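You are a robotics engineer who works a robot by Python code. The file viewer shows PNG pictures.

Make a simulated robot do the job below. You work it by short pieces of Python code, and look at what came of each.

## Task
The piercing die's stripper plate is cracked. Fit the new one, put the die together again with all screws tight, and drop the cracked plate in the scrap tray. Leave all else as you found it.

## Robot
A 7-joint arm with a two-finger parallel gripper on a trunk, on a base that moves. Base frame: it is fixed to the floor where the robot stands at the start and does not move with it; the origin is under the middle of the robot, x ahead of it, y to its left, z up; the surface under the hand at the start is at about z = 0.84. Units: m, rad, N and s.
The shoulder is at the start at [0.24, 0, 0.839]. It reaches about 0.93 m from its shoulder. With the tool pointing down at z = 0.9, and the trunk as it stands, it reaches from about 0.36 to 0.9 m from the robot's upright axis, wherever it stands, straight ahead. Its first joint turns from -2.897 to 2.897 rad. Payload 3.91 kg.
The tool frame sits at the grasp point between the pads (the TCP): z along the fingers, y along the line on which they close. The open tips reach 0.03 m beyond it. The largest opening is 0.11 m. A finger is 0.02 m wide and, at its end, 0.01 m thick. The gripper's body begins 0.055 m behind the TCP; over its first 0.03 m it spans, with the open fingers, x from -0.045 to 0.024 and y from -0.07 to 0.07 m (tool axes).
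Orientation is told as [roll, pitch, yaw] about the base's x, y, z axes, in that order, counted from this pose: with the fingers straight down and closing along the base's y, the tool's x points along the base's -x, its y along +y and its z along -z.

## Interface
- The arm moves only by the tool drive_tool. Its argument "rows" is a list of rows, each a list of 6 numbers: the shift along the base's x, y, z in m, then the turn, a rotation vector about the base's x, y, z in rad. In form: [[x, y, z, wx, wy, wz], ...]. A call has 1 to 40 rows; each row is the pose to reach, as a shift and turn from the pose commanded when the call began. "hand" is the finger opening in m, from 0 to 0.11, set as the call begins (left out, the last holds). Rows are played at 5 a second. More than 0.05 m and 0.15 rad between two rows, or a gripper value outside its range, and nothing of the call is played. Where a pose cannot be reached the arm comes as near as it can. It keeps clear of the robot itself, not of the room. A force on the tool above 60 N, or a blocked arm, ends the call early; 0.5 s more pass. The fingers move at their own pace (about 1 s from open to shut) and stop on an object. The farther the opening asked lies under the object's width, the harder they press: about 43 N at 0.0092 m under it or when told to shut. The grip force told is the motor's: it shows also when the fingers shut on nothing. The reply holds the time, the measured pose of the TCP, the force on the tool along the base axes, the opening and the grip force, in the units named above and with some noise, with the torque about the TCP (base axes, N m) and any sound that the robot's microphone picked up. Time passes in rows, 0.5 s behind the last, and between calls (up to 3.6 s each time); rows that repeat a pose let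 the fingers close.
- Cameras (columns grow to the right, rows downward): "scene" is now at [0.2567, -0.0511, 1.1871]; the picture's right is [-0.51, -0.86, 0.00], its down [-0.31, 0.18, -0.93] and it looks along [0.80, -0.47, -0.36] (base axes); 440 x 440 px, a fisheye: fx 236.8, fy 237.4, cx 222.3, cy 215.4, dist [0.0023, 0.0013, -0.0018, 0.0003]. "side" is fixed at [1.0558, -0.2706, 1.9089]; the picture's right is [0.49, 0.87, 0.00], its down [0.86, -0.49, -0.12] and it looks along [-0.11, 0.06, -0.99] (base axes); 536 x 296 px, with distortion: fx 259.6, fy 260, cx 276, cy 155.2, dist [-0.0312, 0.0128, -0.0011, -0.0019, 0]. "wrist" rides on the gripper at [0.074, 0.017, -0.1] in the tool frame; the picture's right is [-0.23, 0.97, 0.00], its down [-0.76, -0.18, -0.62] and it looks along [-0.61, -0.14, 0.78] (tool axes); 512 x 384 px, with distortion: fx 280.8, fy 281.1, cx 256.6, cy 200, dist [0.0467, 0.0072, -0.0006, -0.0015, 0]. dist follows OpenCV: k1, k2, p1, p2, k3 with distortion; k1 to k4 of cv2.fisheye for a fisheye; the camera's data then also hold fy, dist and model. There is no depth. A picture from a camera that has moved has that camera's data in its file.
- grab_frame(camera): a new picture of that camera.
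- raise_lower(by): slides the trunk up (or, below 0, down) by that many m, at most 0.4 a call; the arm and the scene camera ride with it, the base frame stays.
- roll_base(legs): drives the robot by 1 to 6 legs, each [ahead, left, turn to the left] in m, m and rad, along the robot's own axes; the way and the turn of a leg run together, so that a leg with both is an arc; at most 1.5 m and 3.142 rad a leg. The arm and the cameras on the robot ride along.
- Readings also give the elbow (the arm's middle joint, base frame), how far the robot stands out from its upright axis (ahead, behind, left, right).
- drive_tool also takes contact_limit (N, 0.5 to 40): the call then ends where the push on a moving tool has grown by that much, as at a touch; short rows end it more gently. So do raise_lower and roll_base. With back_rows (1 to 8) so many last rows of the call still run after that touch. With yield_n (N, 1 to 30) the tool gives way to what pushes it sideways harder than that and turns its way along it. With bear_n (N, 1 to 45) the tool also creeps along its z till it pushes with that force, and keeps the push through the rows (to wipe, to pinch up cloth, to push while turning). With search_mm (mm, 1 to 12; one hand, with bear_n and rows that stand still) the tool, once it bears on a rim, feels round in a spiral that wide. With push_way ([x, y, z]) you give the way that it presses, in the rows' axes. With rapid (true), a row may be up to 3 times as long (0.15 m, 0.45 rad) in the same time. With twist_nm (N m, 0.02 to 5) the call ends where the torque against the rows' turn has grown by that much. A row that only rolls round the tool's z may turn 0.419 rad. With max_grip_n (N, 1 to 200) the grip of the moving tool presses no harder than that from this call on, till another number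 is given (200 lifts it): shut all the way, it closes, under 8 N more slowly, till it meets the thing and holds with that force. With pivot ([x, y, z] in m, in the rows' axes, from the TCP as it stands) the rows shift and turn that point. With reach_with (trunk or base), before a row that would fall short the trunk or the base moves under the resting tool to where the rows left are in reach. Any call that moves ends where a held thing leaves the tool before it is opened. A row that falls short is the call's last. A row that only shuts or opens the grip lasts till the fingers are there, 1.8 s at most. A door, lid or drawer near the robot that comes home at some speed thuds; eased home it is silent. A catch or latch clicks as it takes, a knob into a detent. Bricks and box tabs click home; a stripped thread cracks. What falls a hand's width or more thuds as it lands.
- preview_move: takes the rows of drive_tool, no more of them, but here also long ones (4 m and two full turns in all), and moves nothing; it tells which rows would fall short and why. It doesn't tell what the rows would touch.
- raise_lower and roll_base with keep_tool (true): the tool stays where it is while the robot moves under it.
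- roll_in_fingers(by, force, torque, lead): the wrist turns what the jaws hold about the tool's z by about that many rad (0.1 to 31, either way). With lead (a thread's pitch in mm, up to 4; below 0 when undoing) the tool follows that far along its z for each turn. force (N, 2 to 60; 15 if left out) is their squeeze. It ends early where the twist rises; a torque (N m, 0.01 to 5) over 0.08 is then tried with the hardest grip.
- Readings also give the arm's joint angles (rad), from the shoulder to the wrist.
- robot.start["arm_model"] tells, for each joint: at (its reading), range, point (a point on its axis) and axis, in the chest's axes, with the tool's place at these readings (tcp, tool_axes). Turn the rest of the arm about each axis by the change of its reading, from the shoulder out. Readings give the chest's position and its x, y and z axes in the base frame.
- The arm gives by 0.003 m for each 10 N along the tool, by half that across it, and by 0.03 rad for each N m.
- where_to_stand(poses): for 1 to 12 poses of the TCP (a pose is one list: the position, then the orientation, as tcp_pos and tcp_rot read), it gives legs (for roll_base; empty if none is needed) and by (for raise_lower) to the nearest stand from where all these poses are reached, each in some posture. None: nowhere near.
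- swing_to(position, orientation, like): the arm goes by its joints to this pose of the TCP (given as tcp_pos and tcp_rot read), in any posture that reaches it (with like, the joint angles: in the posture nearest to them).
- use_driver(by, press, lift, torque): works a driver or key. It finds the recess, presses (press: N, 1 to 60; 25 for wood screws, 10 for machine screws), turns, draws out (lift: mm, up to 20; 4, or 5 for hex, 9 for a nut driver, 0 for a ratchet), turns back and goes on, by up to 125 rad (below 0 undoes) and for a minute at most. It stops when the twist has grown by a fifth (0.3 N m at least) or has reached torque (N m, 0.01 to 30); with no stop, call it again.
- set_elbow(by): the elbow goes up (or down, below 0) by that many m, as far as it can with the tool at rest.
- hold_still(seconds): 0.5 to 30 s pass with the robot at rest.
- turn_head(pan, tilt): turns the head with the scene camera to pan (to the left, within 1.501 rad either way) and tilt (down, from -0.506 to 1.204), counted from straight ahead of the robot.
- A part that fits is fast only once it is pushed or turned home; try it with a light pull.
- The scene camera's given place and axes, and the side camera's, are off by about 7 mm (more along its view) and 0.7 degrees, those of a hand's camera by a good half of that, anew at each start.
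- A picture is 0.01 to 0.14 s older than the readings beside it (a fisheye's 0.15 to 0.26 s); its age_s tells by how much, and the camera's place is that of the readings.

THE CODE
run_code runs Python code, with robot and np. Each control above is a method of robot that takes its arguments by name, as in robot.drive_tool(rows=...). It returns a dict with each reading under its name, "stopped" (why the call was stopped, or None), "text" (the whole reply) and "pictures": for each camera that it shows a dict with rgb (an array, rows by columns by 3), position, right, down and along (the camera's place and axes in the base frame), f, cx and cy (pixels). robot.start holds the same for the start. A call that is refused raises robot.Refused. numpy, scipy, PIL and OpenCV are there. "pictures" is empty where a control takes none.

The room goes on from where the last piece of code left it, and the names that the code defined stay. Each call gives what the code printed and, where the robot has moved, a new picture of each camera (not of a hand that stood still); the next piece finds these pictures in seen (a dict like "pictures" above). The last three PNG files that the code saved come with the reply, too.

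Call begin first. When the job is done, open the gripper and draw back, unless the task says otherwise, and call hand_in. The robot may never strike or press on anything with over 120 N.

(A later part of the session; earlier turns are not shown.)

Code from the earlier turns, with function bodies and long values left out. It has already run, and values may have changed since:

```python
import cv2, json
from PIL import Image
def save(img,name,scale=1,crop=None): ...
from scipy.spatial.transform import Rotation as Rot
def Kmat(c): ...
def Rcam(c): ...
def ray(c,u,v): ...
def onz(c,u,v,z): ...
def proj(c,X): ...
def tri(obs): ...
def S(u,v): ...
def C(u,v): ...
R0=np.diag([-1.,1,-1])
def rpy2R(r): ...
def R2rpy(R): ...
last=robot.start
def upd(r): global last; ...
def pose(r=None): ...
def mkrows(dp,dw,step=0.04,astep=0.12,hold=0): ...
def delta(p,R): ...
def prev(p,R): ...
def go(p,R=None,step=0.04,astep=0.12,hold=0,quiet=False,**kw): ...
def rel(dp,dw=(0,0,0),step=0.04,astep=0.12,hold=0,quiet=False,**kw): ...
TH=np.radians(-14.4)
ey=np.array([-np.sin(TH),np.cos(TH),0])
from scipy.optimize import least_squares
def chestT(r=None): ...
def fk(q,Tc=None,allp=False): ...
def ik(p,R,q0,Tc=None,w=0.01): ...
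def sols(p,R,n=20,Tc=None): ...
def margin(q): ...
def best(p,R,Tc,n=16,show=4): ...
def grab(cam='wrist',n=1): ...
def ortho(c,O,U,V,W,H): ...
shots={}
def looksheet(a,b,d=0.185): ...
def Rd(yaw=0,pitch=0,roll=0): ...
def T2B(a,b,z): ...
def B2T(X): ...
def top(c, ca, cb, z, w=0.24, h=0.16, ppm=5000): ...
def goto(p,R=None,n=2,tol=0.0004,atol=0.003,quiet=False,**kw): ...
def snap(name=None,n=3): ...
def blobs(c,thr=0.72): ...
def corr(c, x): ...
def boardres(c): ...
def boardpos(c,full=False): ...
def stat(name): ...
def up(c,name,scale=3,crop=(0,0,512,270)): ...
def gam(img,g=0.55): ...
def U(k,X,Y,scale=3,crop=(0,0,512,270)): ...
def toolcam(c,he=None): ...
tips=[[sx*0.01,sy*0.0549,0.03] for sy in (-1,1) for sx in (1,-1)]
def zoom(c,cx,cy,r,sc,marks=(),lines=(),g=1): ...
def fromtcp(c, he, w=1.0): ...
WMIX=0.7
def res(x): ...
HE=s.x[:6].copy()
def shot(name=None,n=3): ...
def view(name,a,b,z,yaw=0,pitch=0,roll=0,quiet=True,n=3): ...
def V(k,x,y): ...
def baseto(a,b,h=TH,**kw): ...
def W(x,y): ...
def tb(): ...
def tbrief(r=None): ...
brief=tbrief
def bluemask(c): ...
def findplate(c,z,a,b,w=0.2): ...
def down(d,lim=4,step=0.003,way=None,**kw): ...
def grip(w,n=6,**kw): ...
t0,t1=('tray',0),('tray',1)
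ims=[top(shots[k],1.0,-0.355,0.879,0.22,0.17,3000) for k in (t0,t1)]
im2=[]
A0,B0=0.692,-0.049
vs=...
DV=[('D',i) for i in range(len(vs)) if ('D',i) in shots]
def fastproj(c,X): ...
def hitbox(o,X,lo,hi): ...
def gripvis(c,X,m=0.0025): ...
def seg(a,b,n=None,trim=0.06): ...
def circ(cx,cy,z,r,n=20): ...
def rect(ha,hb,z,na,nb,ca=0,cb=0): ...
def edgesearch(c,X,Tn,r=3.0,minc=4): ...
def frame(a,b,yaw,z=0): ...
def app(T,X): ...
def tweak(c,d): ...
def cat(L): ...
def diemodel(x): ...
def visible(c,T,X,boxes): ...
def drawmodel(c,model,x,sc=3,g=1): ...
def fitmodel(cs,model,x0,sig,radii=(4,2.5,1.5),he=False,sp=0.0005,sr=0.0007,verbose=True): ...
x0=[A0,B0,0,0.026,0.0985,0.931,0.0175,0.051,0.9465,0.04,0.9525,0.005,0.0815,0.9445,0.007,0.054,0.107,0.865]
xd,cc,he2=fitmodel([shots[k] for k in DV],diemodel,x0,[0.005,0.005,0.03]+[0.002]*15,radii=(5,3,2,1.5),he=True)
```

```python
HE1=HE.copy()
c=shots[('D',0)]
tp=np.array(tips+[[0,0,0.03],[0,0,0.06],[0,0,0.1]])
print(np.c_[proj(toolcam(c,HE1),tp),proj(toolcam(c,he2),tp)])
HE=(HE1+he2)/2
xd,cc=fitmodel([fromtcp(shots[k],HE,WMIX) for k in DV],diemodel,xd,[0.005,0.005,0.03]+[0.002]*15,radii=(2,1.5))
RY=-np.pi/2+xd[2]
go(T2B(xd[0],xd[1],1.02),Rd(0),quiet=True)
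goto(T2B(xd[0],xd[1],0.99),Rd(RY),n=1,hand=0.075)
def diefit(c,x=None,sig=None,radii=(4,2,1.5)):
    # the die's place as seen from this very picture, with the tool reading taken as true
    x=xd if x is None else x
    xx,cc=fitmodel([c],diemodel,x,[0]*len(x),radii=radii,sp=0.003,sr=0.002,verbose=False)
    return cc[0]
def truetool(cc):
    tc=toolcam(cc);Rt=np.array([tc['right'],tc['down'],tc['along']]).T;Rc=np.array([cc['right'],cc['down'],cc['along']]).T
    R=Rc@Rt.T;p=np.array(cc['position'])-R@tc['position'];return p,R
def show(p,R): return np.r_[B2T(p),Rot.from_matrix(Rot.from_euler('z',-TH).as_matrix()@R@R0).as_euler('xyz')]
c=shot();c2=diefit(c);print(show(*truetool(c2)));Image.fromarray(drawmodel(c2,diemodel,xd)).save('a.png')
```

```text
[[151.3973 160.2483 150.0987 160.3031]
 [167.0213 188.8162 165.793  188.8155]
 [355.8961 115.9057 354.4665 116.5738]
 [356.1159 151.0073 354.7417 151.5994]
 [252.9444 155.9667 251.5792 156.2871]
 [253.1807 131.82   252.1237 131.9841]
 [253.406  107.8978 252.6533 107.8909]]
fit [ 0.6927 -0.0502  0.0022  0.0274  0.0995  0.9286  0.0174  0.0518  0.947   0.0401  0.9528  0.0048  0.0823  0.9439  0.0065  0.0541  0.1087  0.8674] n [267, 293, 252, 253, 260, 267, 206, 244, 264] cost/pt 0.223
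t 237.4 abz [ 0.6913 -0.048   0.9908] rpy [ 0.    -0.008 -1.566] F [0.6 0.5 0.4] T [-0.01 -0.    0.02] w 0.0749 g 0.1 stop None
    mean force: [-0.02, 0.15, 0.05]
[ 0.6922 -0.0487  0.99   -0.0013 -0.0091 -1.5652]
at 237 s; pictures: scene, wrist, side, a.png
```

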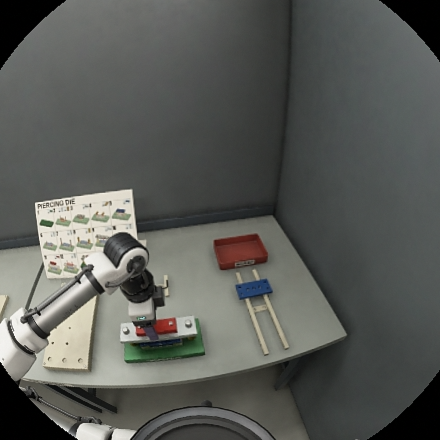

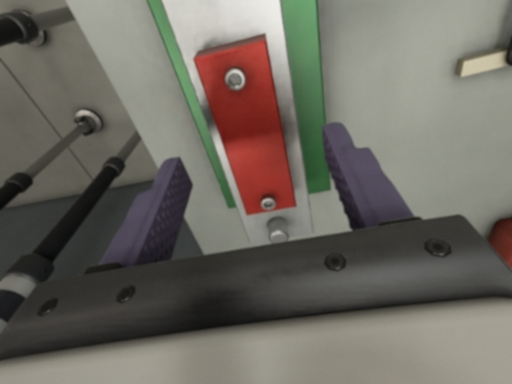

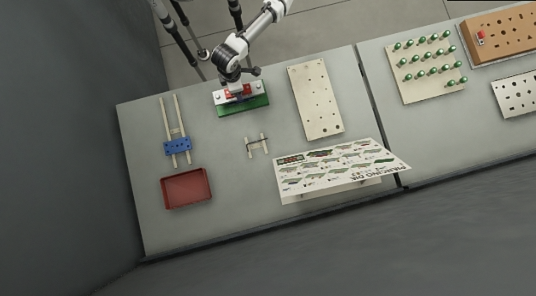

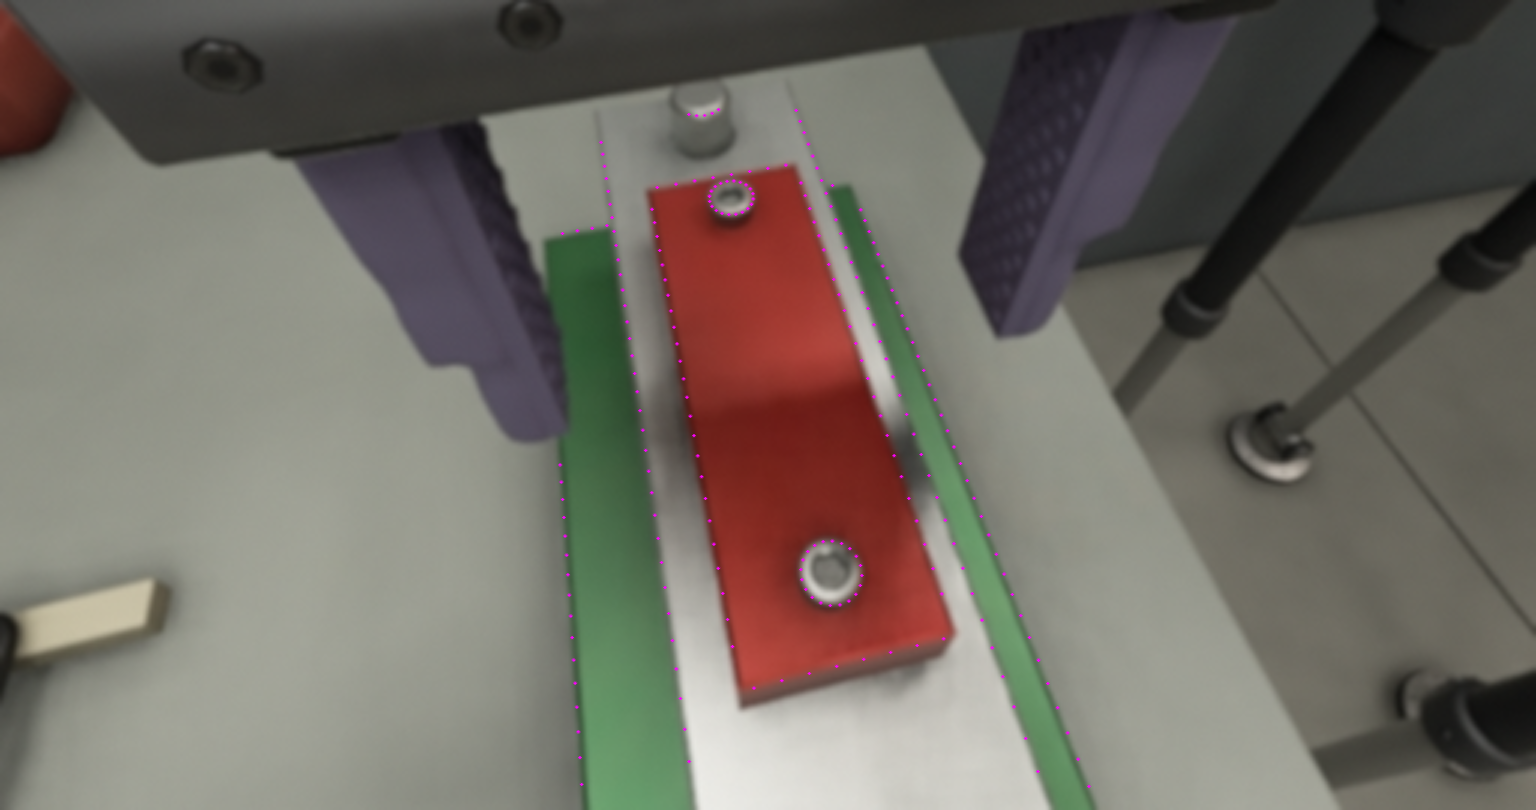

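```python
ref=None;cmd=np.zeros(6)
def probe(tag=''):
    global ref
    c=shot(n=3);c2=diefit(c,radii=(2.5,1.5));s_=show(*truetool(c2));r_=show(*pose())
    # shift of a point 30 mm below the finger tips
    p,R=truetool(c2);s_[:3]=B2T(p+R[:,2]*0.045)
    p,R=pose();r_[:3]=B2T(p+R[:,2]*0.045)
    if ref is None: ref=s_.copy()
    print(tag,'cmd',np.round(cmd*1000,1),'seen',np.round((s_-ref)*1000,2),'read',np.round((r_-ref)*1000,1))
probe()
for d in [(0.3,0,0,0,0,0)]*5+[(0,-0.3,0,0,0,0)]*5+[(-1.5,1.5,0,0,0,0),(0,0,-2,0,0,0),(0,0,2,0,0,0)]+[(0,0,0,2,0,0)]*4+[(0,0,0,0,0,-2)]*2:
    d=np.array(d)*0.001;cmd+=d
    upd(robot.drive_tool(rows=[list(T2B(*d[:3]))+list(T2B(*d[3:]))]*4));probe()
```

```text
cmd [0. 0. 0. 0. 0. 0.] seen [0. 0. 0. 0. 0. 0.] read [-0.9  0.7  0.8  1.3  1.1 -0.4]
 cmd [0.3 0.  0.  0.  0.  0. ] seen [ 0.78 -1.16 -0.87 -0.09 -0.41  0.01] read [-0.1 -0.9 -1.3  1.3  1.1 -0.4]
 cmd [0.6 0.  0.  0.  0.  0. ] seen [ 0.83 -1.1   0.05 -0.31 -0.28  0.42] read [ 0.7  0.1  0.7  1.3  1.1 -0.4]
 cmd [0.9 0.  0.  0.  0.  0. ] seen [ 1.82 -1.33  1.02 -0.23 -0.01  0.26] read [ 1.7 -2.4  0.6  1.3  1.1 -0.4]
 cmd [1.2 0.  0.  0.  0.  0. ] seen [ 1.82 -1.33  1.07 -0.42  0.01  0.16] read [ 1.7 -2.5  0.5  1.3  1.1 -0.4]
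 cmd [1.5 0.  0.  0.  0.  0. ] seen [ 2.81 -1.54  0.11 -0.6  -0.5   0.08] read [ 2.  -1.3  0.8  1.3  1.1 -0.4]
 cmd [ 1.5 -0.3  0.   0.   0.   0. ] seen [ 2.41 -1.51  0.45 -0.48 -0.14  0.04] read [ 1.7 -1.3  1.1  1.3  1.1 -0.4]
 cmd [ 1.5 -0.6  0.   0.   0.   0. ] seen [ 2.26 -2.57  0.49 -0.54 -0.27 -0.29] read [ 1.5 -2.7  0.5  1.3  1.1 -0.4]
 cmd [ 1.5 -0.9  0.   0.   0.   0. ] seen [ 2.27 -2.53  0.5  -0.57 -0.31 -0.39] read [ 1.5 -2.7  0.5  1.3  1.1 -0.4]
 cmd [ 1.5 -1.2  0.   0.   0.   0. ] seen [ 1.26 -2.29  1.52  0.   -0.17  0.26] read [ 1.  -1.8  0.7  1.3  1.1 -0.4]
 cmd [ 1.5 -1.5  0.   0.   0.   0. ] seen [ 1.3  -2.29  1.54 -0.01 -0.16  0.1 ] read [ 1.  -1.8  0.7  1.3  1.1 -0.4]
 cmd [-0.  0.  0.  0.  0.  0.] seen [ 0.22 -0.64  1.07 -0.17  0.12  0.06] read [-1.1 -1.3  1.1  1.3  1.1 -0.4]
 cmd [-0.  0. -2.  0.  0.  0.] seen [ 0.22 -0.69 -0.92 -0.3  -0.48 -0.13] read [-0.5 -0.8 -0.9  1.3  1.1 -0.4]
 cmd [-0.  0.  0.  0.  0.  0.] seen [ 0.27 -0.62  1.1  -0.32 -0.03  0.16] read [-0.3 -0.1  1.4  1.3  1.1 -0.4]
 cmd [-0.  0.  0.  2.  0.  0.] seen [ 0.22 -0.69  1.05 -0.15 -0.25  0.23] read [-0.3 -0.1  1.4  1.3  1.1 -0.4]
 cmd [-0.  0.  0.  4.  0.  0.] seen [ 0.2  -0.53  1.08  2.01  8.67  0.3 ] read [-0.3 -0.   1.4  5.3 10.1  0.6]
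 cmd [-0.  0.  0.  6.  0.  0.] seen [ 0.26 -0.54  1.08  1.96  8.58  0.32] read [-0.2  0.   1.4  5.3 10.1  0.6]
 cmd [-0.  0.  0.  8.  0.  0.] seen [ 0.25 -0.59  0.21  2.46  8.44  0.14] read [-0.2 -1.3  0.2  5.3 10.1  0.6]
 cmd [-0.  0.  0.  8.  0. -2.] seen [ 0.25 -0.62  0.09  1.47  7.6  -9.6 ] read [ -0.2  -1.4   0.2   3.3   9.1 -10.4]
 cmd [-0.  0.  0.  8.  0. -4.] seen [ 0.26 -0.6   0.11  1.49  7.59 -9.36] read [ -0.2  -1.4   0.2   3.3   9.1 -10.4]
at 255 s; pictures: scene, wrist, side
```

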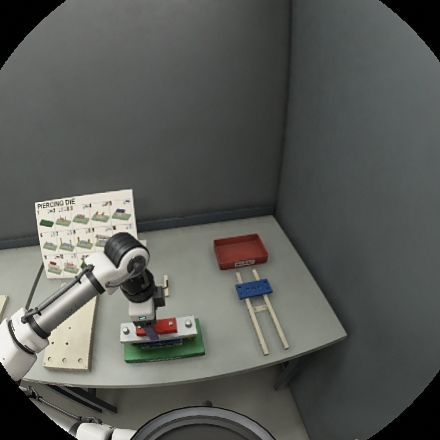

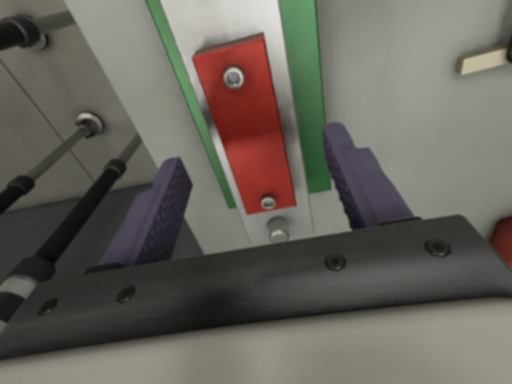

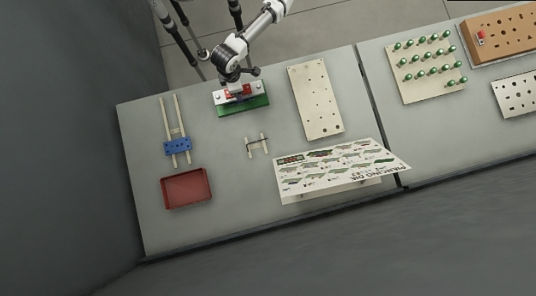

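```python
def servo(target,R,meas,tol=0.0006,atol=0.006,n=6,verbose=True,**kw):
    # meas() gives the true tool pose (p,R) as seen; small steps till it is near the target
    for i in range(n+1):
        p,Rc=meas();dp=np.array(target)-p;dw=Rot.from_matrix(R@Rc.T).as_rotvec()
        if verbose: print('   servo err mm',np.round(B2T(dp)*1000,2),'mrad',np.round(B2T(dw)*1000,1))
        okp=np.abs(B2T(dp)[:2]).max()<tol and abs(dp[2])<max(tol,0.0012);oka=np.abs(dw).max()<atol
        if (okp and oka) or i==n: return okp and oka
        g=1.0 if np.linalg.norm(dp)>0.002 else 0.7
        rel(dp*g*(not okp),dw*0.8*(not oka),hold=3,quiet=True,**kw)
def measdie():
    global cl
    cl=diefit(shot(n=2));return truetool(cl)
go(T2B(xd[0],xd[1],0.944),Rd(RY),step=0.015,hold=2,contact_limit=8)
servo(T2B(xd[0],xd[1],0.944),Rd(RY),measdie)
Image.fromarray(drawmodel(cl,diemodel,xd)).save('a.png')
```

```text
t 256.9 abz [ 0.6942 -0.0505  0.9448] rpy [-0.001  0.004 -1.565] F [ 0.2  0.6 -0.4] T [ 0.04 -0.02 -0.01] w 0.0749 g 0.1 stop None
    mean force: [-0.11, -0.07, -0.17]
   servo err mm [-1.19 -0.01 -0.45] mrad [-4.2 -3.4 -1.4]
   servo err mm [-0.27 -0.39 -0.66] mrad [-4.  -3.2 -2. ]
at 258 s; pictures: scene, wrist, side, a.png
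```

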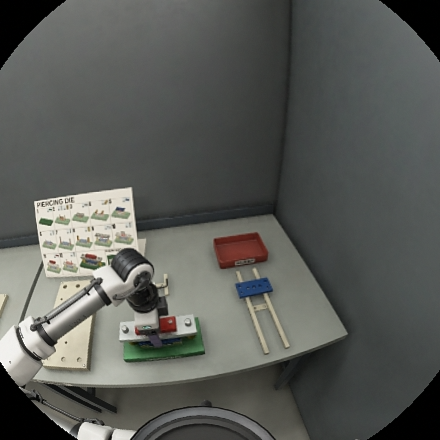

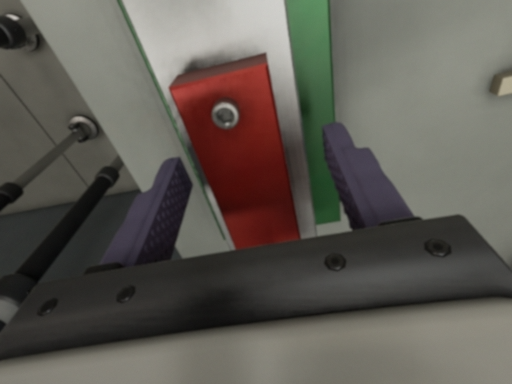

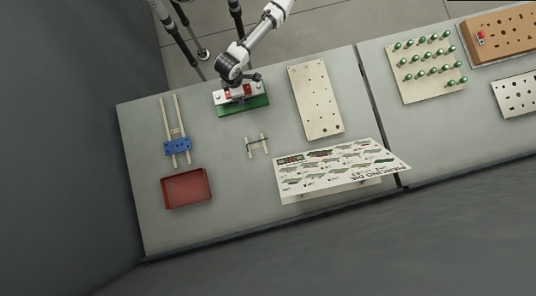

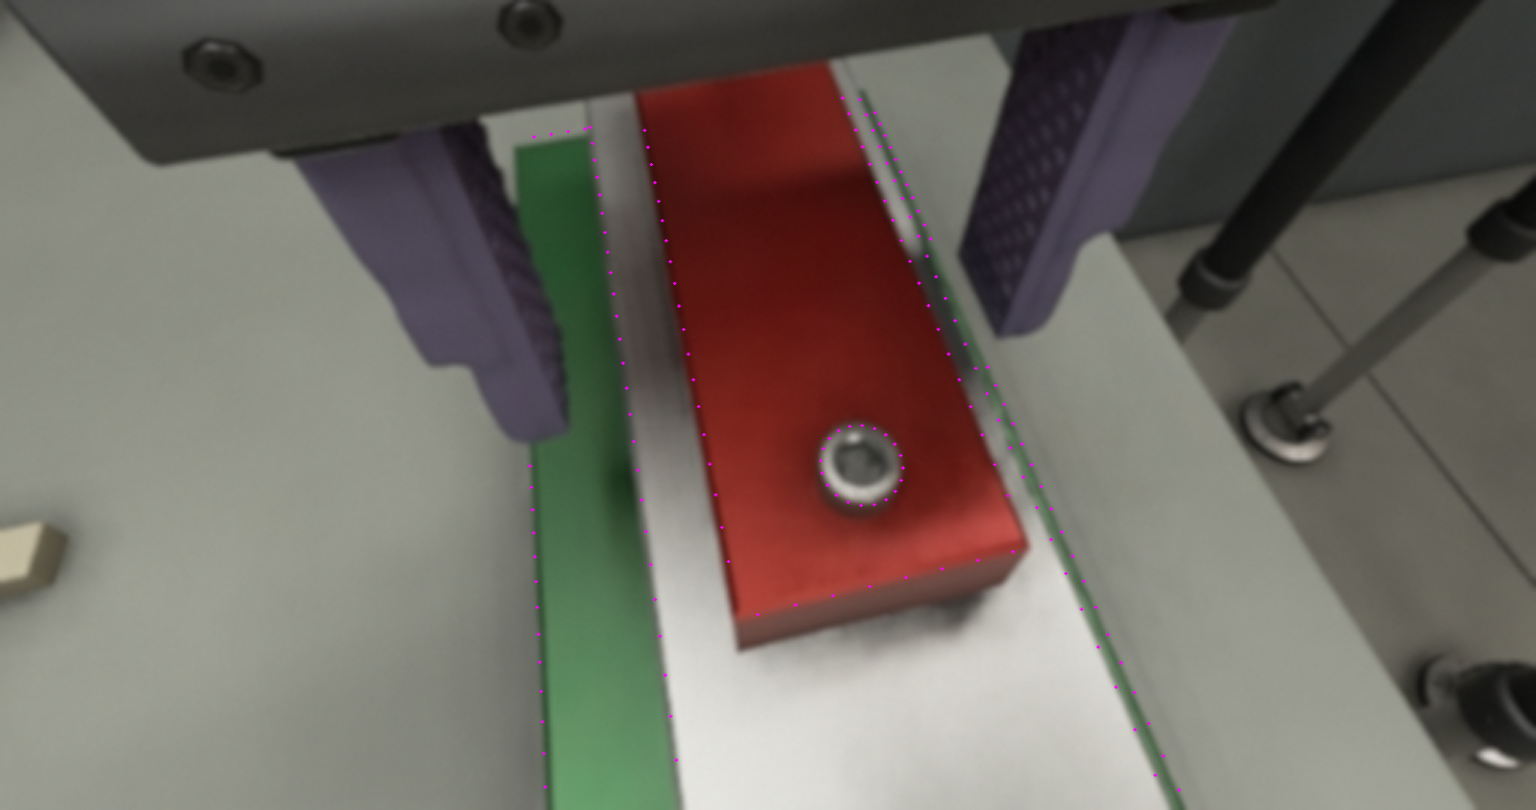

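```python
grip(0.0,10)
shot('top_grip0',4)
def meanF(t=0.8):
    upd(robot.hold_still(seconds=t));F=B2T(last['mean force']);T=B2T(last['torque'])
    print('   abz',tb(),'mean F',np.round(F,2),'T',np.round(T,2),'w',last['width']);return F,T
meanF()
for i in range(4):
    rel([0,0,0.002],step=0.001,hold=2,quiet=True,contact_limit=20);F,T=meanF(0.5)
    if F[2]<-26: break
shot('top_grip1',4)
```

```text
t 260.4 abz [ 0.6924 -0.0508  0.9451] rpy [-0.001  0.004 -1.565] F [ 0.6 -1.2  0.1] T [ 0.01  0.01 -0.03] w 0.0555 g 42.5 stop None
    mean force: [0.13, 0.26, 0.04]
   abz [ 0.6924 -0.0508  0.9451] mean F [0.49 0.27 0.24] T [ 0.   -0.04  0.  ] w 0.0555
   abz [ 0.6923 -0.0513  0.9451] mean F [-0.09  1.63 -5.9 ] T [-0.16 -0.    0.02] w 0.0555
   abz [ 0.6938 -0.0502  0.9447] mean F [-0.43  0.38 -9.72] T [-0.   -0.03  0.01] w 0.0555
   abz [ 0.6923 -0.05    0.9464] mean F [ 0.32  0.07 -9.41] T [-0.03 -0.02 -0.03] w 0.0555
   abz [ 0.6922 -0.0496  0.9497] mean F [-0.04  0.09 -9.49] T [-0.01  0.03 -0.01] w 0.0555
at 267 s; pictures: scene, wrist, side
```

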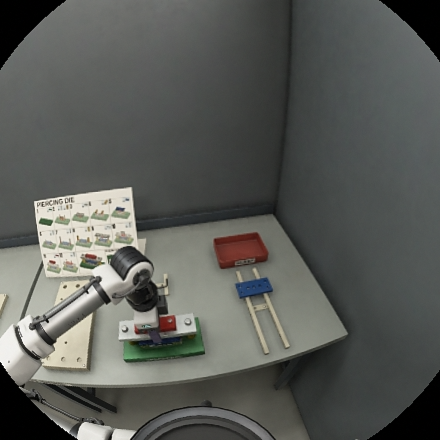

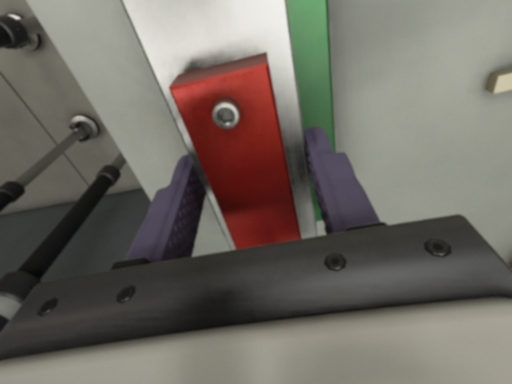

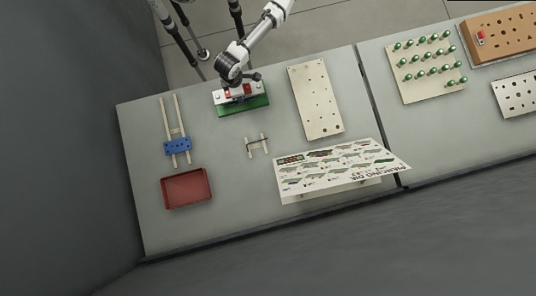

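```python
liftlog=[]
for i in range(9):
    r=rel([0,0,0.004],step=0.001,hold=1,quiet=True,contact_limit=6);F,T=meanF(0.6)
    c=shot(('lift',i),3);liftlog.append((tb(),F,T))
    if r['stopped'] or F[2]<-14: break
c=grab('scene',4);save(c['rgb'],'a.png',8,(100,260,230,380))
```

```text
abz [ 0.6914 -0.05    0.9566] mean F [ 0.85 -0.72 -9.17] T [ 0.   -0.05  0.  ] w 0.0555
   abz [ 0.6924 -0.049   0.9604] mean F [-0.06 -0.01 -9.75] T [-0.02  0.   -0.01] w 0.0555
   abz [ 0.6928 -0.0509  0.9654] mean F [-0.69  0.45 -9.88] T [0.03 0.04 0.01] w 0.0555
   abz [ 0.6924 -0.0522  0.9684] mean F [ 0.22 -0.15 -9.7 ] T [0.01 0.   0.  ] w 0.0555
   abz [ 0.6934 -0.0496  0.9732] mean F [-0.59 -0.31 -9.34] T [-0.03  0.   -0.03] w 0.0555
   abz [ 0.6927 -0.0487  0.9757] mean F [-0.08 -0.17 -9.66] T [ 0.03 -0.01 -0.03] w 0.0555
   abz [ 0.6924 -0.0501  0.9811] mean F [ 0.07  0.11 -9.75] T [0.03 0.02 0.02] w 0.0555
   abz [ 0.6923 -0.0488  0.9845] mean F [ 0.23 -0.17 -9.44] T [0.01 0.01 0.01] w 0.0555
   abz [ 0.6927 -0.0509  0.988 ] mean F [ 0.46 -0.12 -9.41] T [ 0.02 -0.04  0.  ] w 0.0555
at 284 s; pictures: scene, wrist, side, a.png
```

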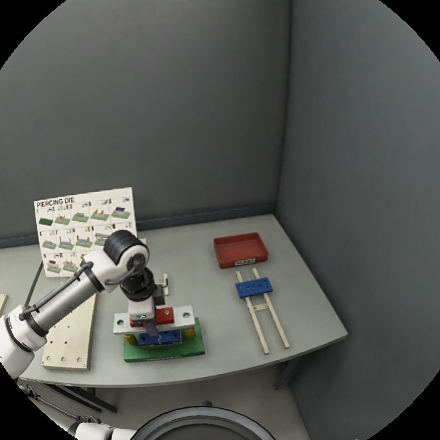

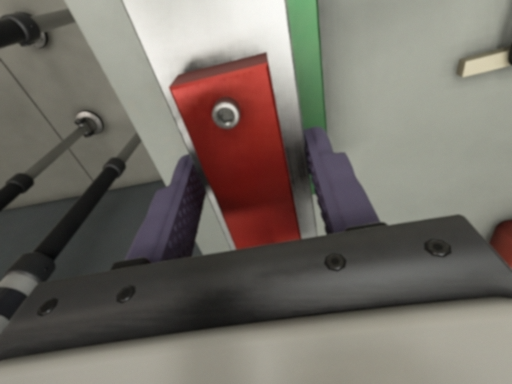

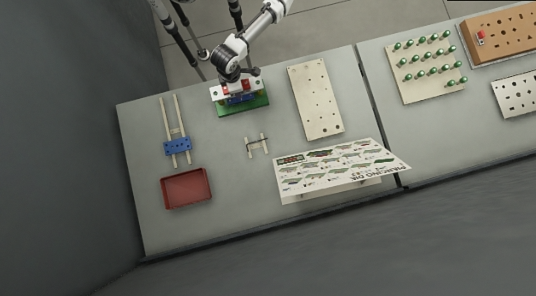

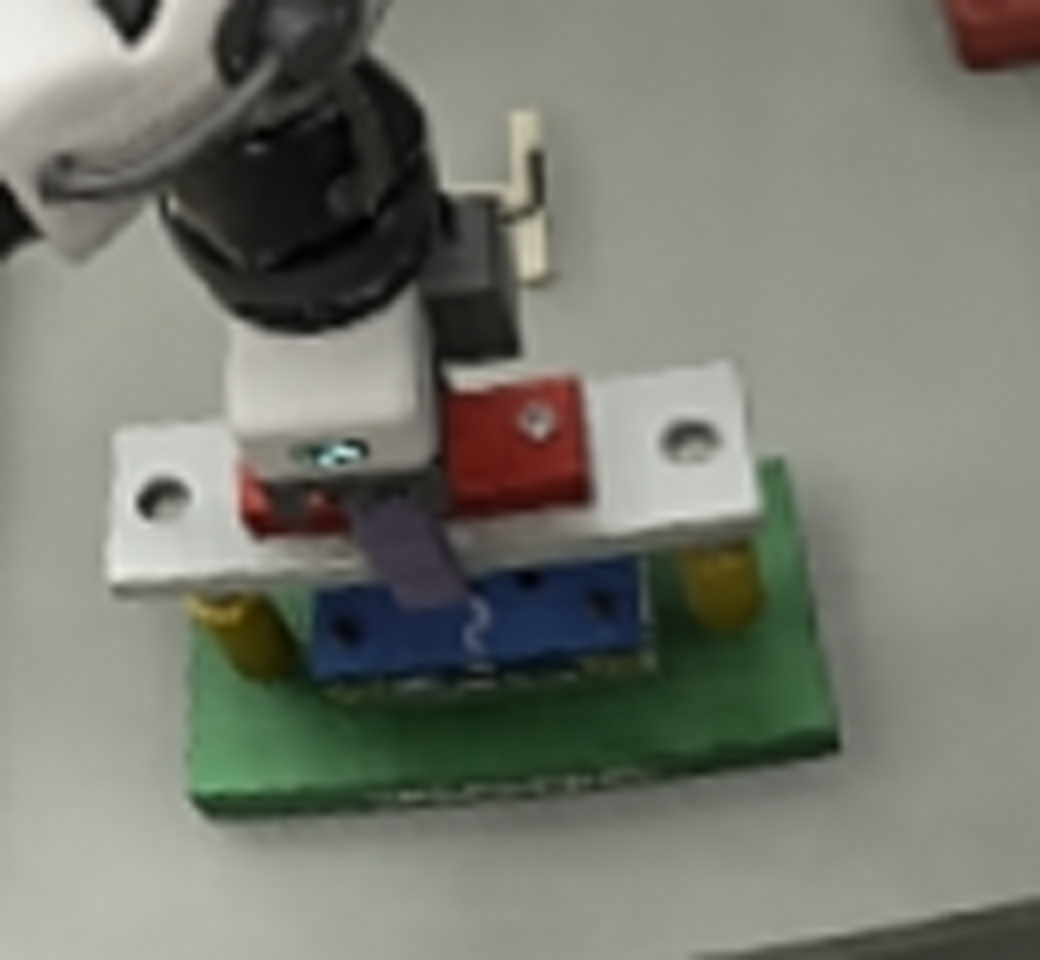

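```python
rel([0,0,0.05],step=0.015,hold=1,quiet=True)
Rv=Rot.from_rotvec(ey*0.35).as_matrix()@Rd(RY)
print(prev(T2B(0.78,-0.15,1.2),Rv))
go(T2B(0.78,-0.15,1.2),Rv,step=0.025,astep=0.06,hold=3)
c=grab('scene',5);p,R=pose();uv=proj(c,p+R[:,2]*0.03)[0];print(uv)
mk=proj(c,[p+R@np.array([x,0,0.028+l]) for x in (-0.04,0.04) for l in (0.02,0.03,0.04)])
Image.fromarray(zoom(c,uv[0],uv[1],(75,45),9,mk)).save('a.png')
```

```text
every row is in reach
t 288.0 abz [ 0.7797 -0.1526  1.1995] rpy [-0.347 -0.001 -1.569] F [ -0.5  -0.  -10. ] T [ 0.   -0.02 -0.01] w 0.0555 g 43.1 stop None
    mean force: [0.1, -0.2, -9.32]
[184.3238 229.2378]
at 288 s; pictures: scene, wrist, side, a.png
```

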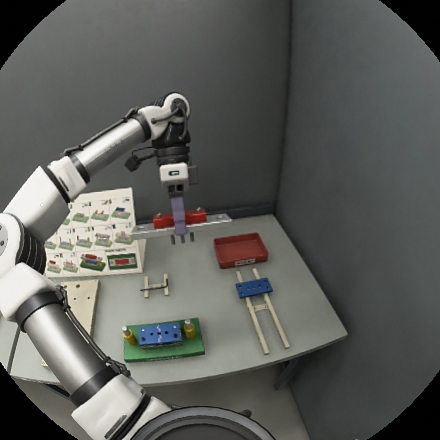

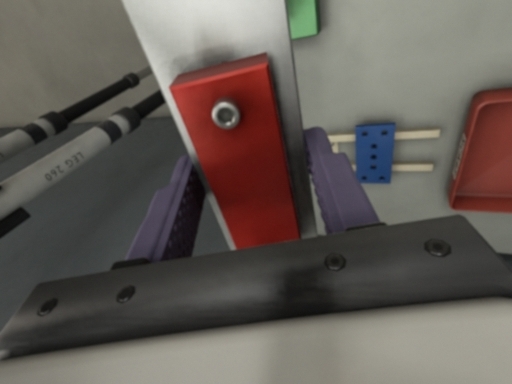

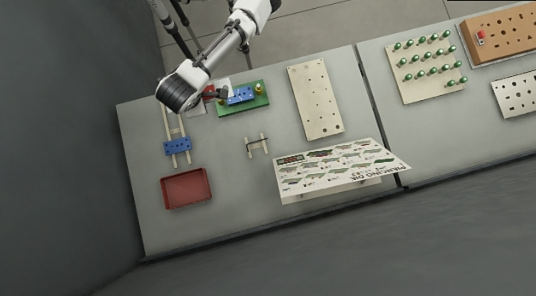

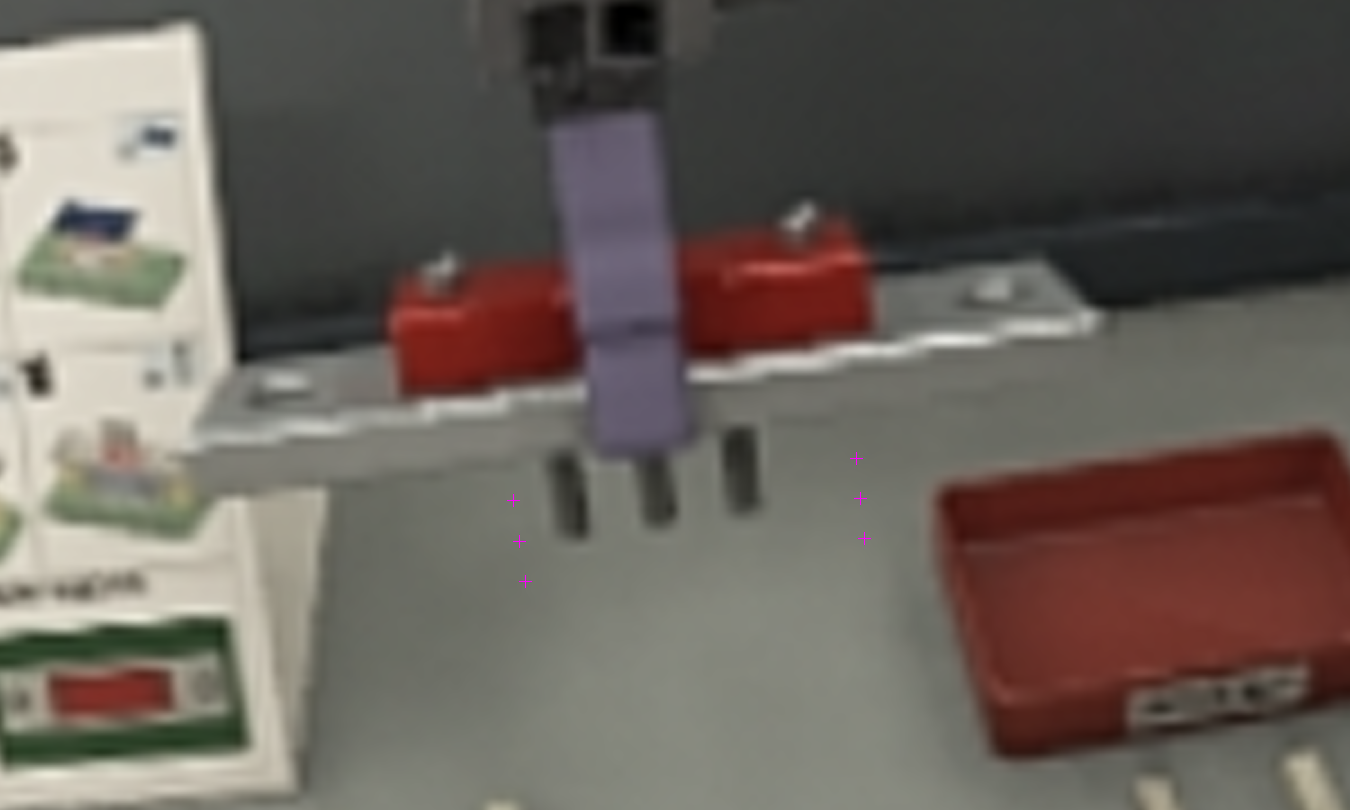

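```python
go(T2B(0.82,-0.22,1.10),Rd(RY),step=0.025,astep=0.06,quiet=True)
print(prev(T2B(1.0,-0.34,1.0),Rd(0)))
go(T2B(1.0,-0.34,1.02),Rd(0),step=0.025,astep=0.07,quiet=True)
go(T2B(1.0,-0.34,0.955),Rd(0),step=0.015,hold=3);print(last['joint angles'])
c=shot();mk=proj(c,[T2B(1.0+sa*0.065,-0.3565+sb*0.09,0.88) for sa in (1,-1) for sb in (1,-1)])
Image.fromarray(zoom(c,256,135,(256,135),3,mk)[::-1,::-1].copy()).save('a.png')
```

```text
every row is in reach
t 297.3 abz [ 0.9986 -0.341   0.9542] rpy [0.001 0.003 0.001] F [ 0.2  0.6 -9.8] T [ 0.    0.02 -0.03] w 0.0555 g 43.0 stop None
    mean force: [0.31, -0.3, -9.86]
[-0.148, 1.707, 1.78, 0.941, -1.805, -1.487, -0.773]
at 297 s; pictures: scene, wrist, side, a.png
```

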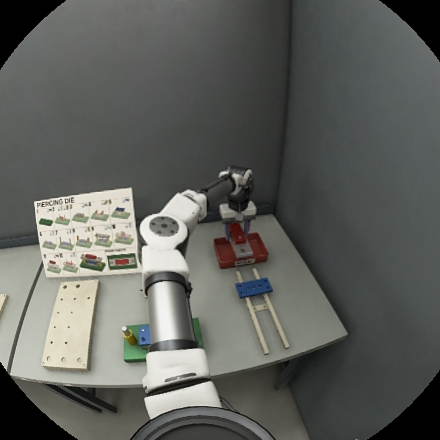

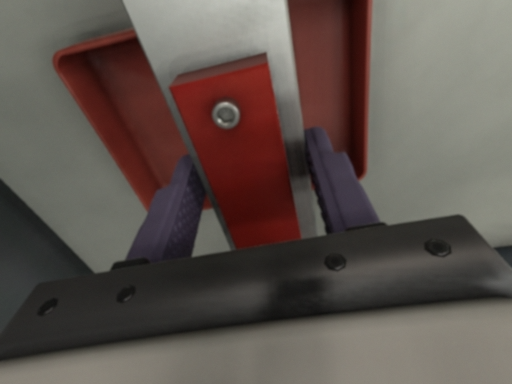

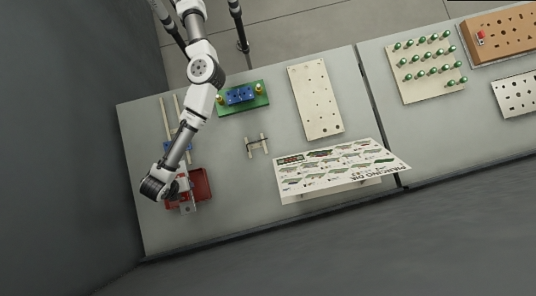

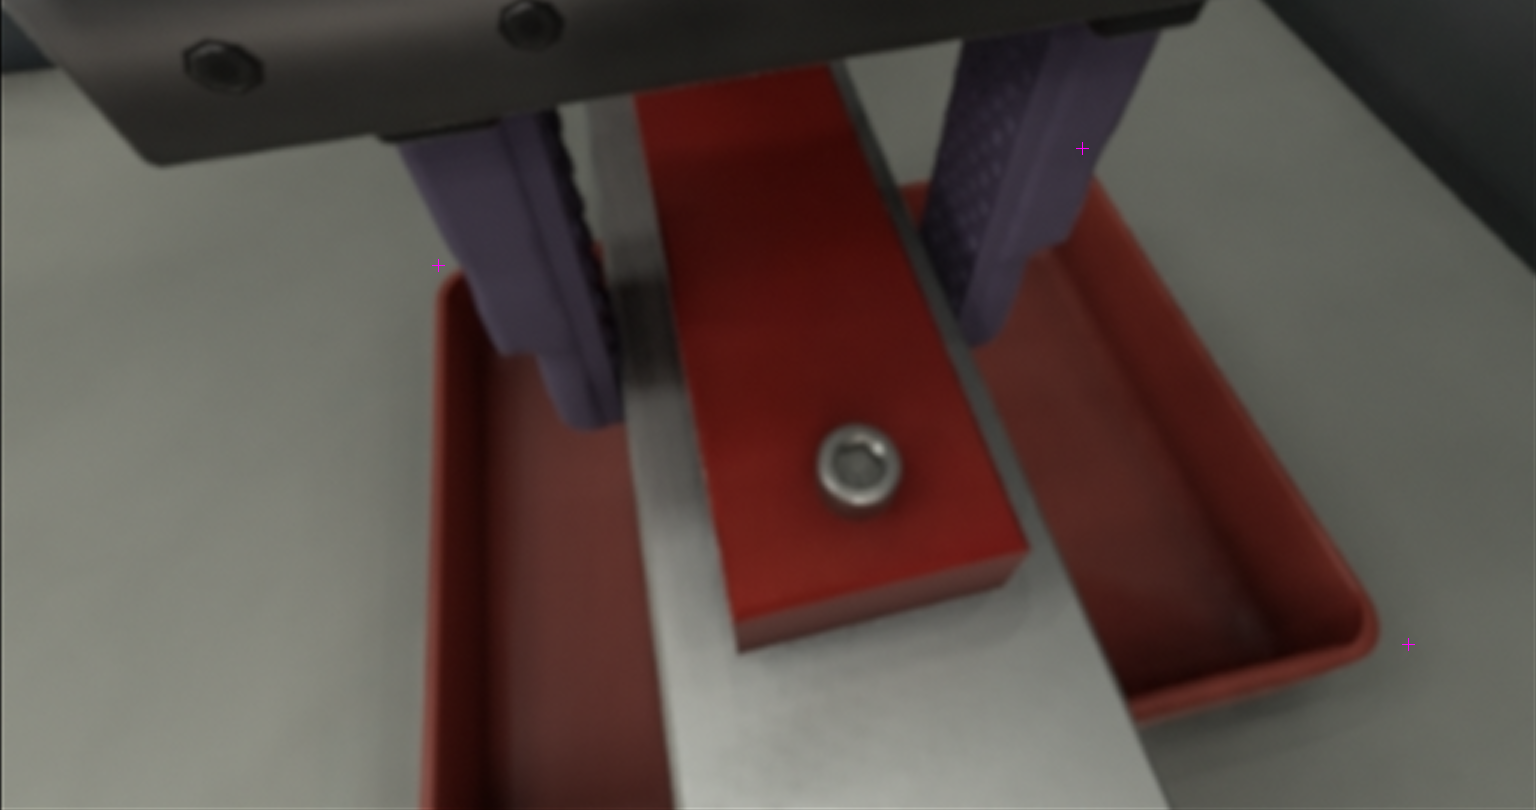

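```python
down(0.035,5,0.004)
down(0.02,6,0.001)
F,T=meanF()
for i in range(5):
    if F[2]>-1.5: break
    rel([0,0,-0.001],hold=2,quiet=True);F,T=meanF()
shot('top_tray',4)
```

```text
t 299.6 abz [ 1.0003 -0.3394  0.9179] rpy [0.001 0.003 0.001] F [-0.  -0.3 -9.2] T [0.01 0.03 0.02] w 0.0555 g 42.9 stop None
t 302.7 abz [ 0.9995 -0.3397  0.9106] rpy [-0.     0.003  0.001] F [-1.2 -0.2 -7.1] T [-0.04  0.01 -0.01] w 0.0555 g 43.1 stop stopped in row 13: the force on the tool changed by as much as was asked; the commanded pose now lies on the row's line, as far along as the tool got
   abz [ 0.9995 -0.3397  0.9106] mean F [-0.68 -0.31 -7.15] T [-0.02  0.05 -0.01] w 0.0555
   abz [ 0.9998 -0.3392  0.9106] mean F [-0.46 -1.39 -5.37] T [-0.08  0.03  0.03] w 0.0555
   abz [ 0.9999 -0.3392  0.9106] mean F [-1.27 -0.31 -5.05] T [-0.02  0.04 -0.03] w 0.0555
   abz [ 0.9998 -0.3384  0.9102] mean F [-0.48 -0.06 -2.57] T [-0.    0.05 -0.01] w 0.0555
   abz [ 0.9997 -0.3383  0.9101] mean F [-0.3  -2.49 -0.26] T [-0.02  0.09  0.03] w 0.0555
at 310 s; pictures: scene, wrist, side
```

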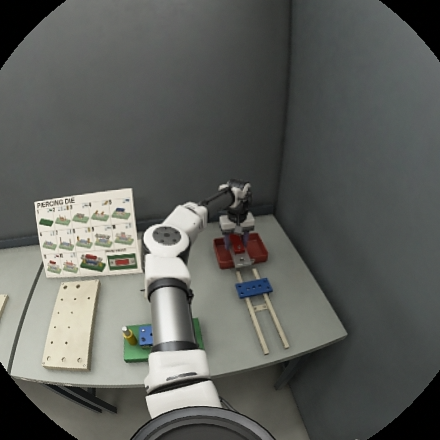

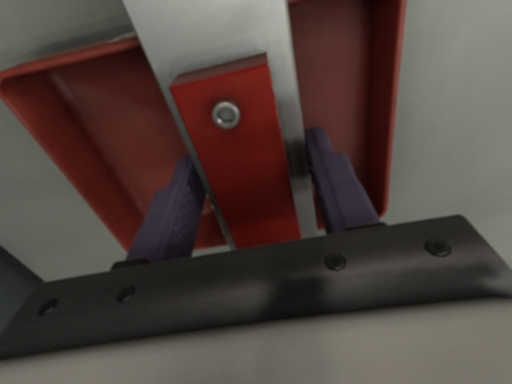

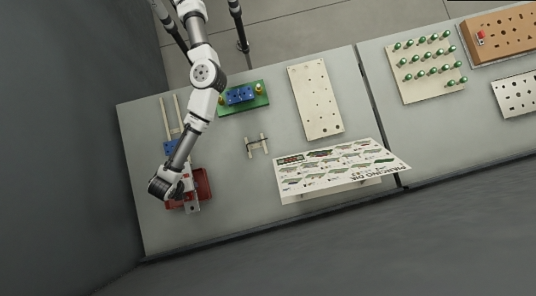

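```python
grip(0.062,5)
c=shot('top_tray1',3)
d=np.abs(c['rgb'].astype(float)-shots['top_tray']['rgb']).mean(2);print(d[40:200,200:290].mean())
grip(0.075,3)
rel([0,0,0.07],step=0.015,hold=3)
c=shot('top_tray2',3);up(c,'a.png')
go(T2B(0.85,-0.2,1.04),Rd(0),quiet=True)
vs=[(0,0,1.0,0,0),(-0.02,0,0.985,0,-0.15),(0,0,1.0,-0.8,0),(0,0,1.0,-np.pi/2,0),(0,0,1.0,-2.4,0),(0.0,0,1.0,-3.1,0),(0,0,1.0,-1.5,0),(0,0,1.0,0.8,0),(0,0,1.0,1.4,0)]
grip(0.11,3)
for i,(a,b,z,yaw,pi) in enumerate(vs): view(('E',i),A0+a,B0+b,z,yaw,pi)
up(shots[('E',0)],'b.png',4,(90,0,430,230));up(shots[('E',3)],'c.png',4,(90,0,430,250))
```

```text
t 312.6 abz [ 0.9992 -0.3381  0.9098] rpy [-0.     0.003  0.001] F [-1.  -0.1  0.6] T [ 0.01  0.   -0.04] w 0.062 g 0.1 stop None
    mean force: [-0.04, 0.07, -0.91]
3.478148148148148
t 313.6 abz [ 1.0003 -0.3392  0.9091] rpy [-0.001 -0.005  0.002] F [-0.3 -0.4 -0.6] T [-0.    0.04  0.  ] w 0.0747 g 0.0 stop None
    mean force: [-0.12, -0.27, 0.17]
t 315.3 abz [ 0.9983 -0.3408  0.9747] rpy [-0.001 -0.005  0.002] F [ 0.  -0.1  0.4] T [ 0.01  0.   -0.04] w 0.0747 g 0.2 stop None
    mean force: [0.01, -0.2, 0.06]
t 318.1 abz [ 0.8491 -0.2021  1.0397] rpy [ 0.002  0.003 -0.007] F [ 0.4 -0.2  0.4] T [-0.01  0.02  0.  ] w 0.1102 g 0.1 stop None
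    mean force: [-0.15, 0.12, -0.26]
at 339 s; pictures: scene, wrist, side, a.png, b.png, c.png
```

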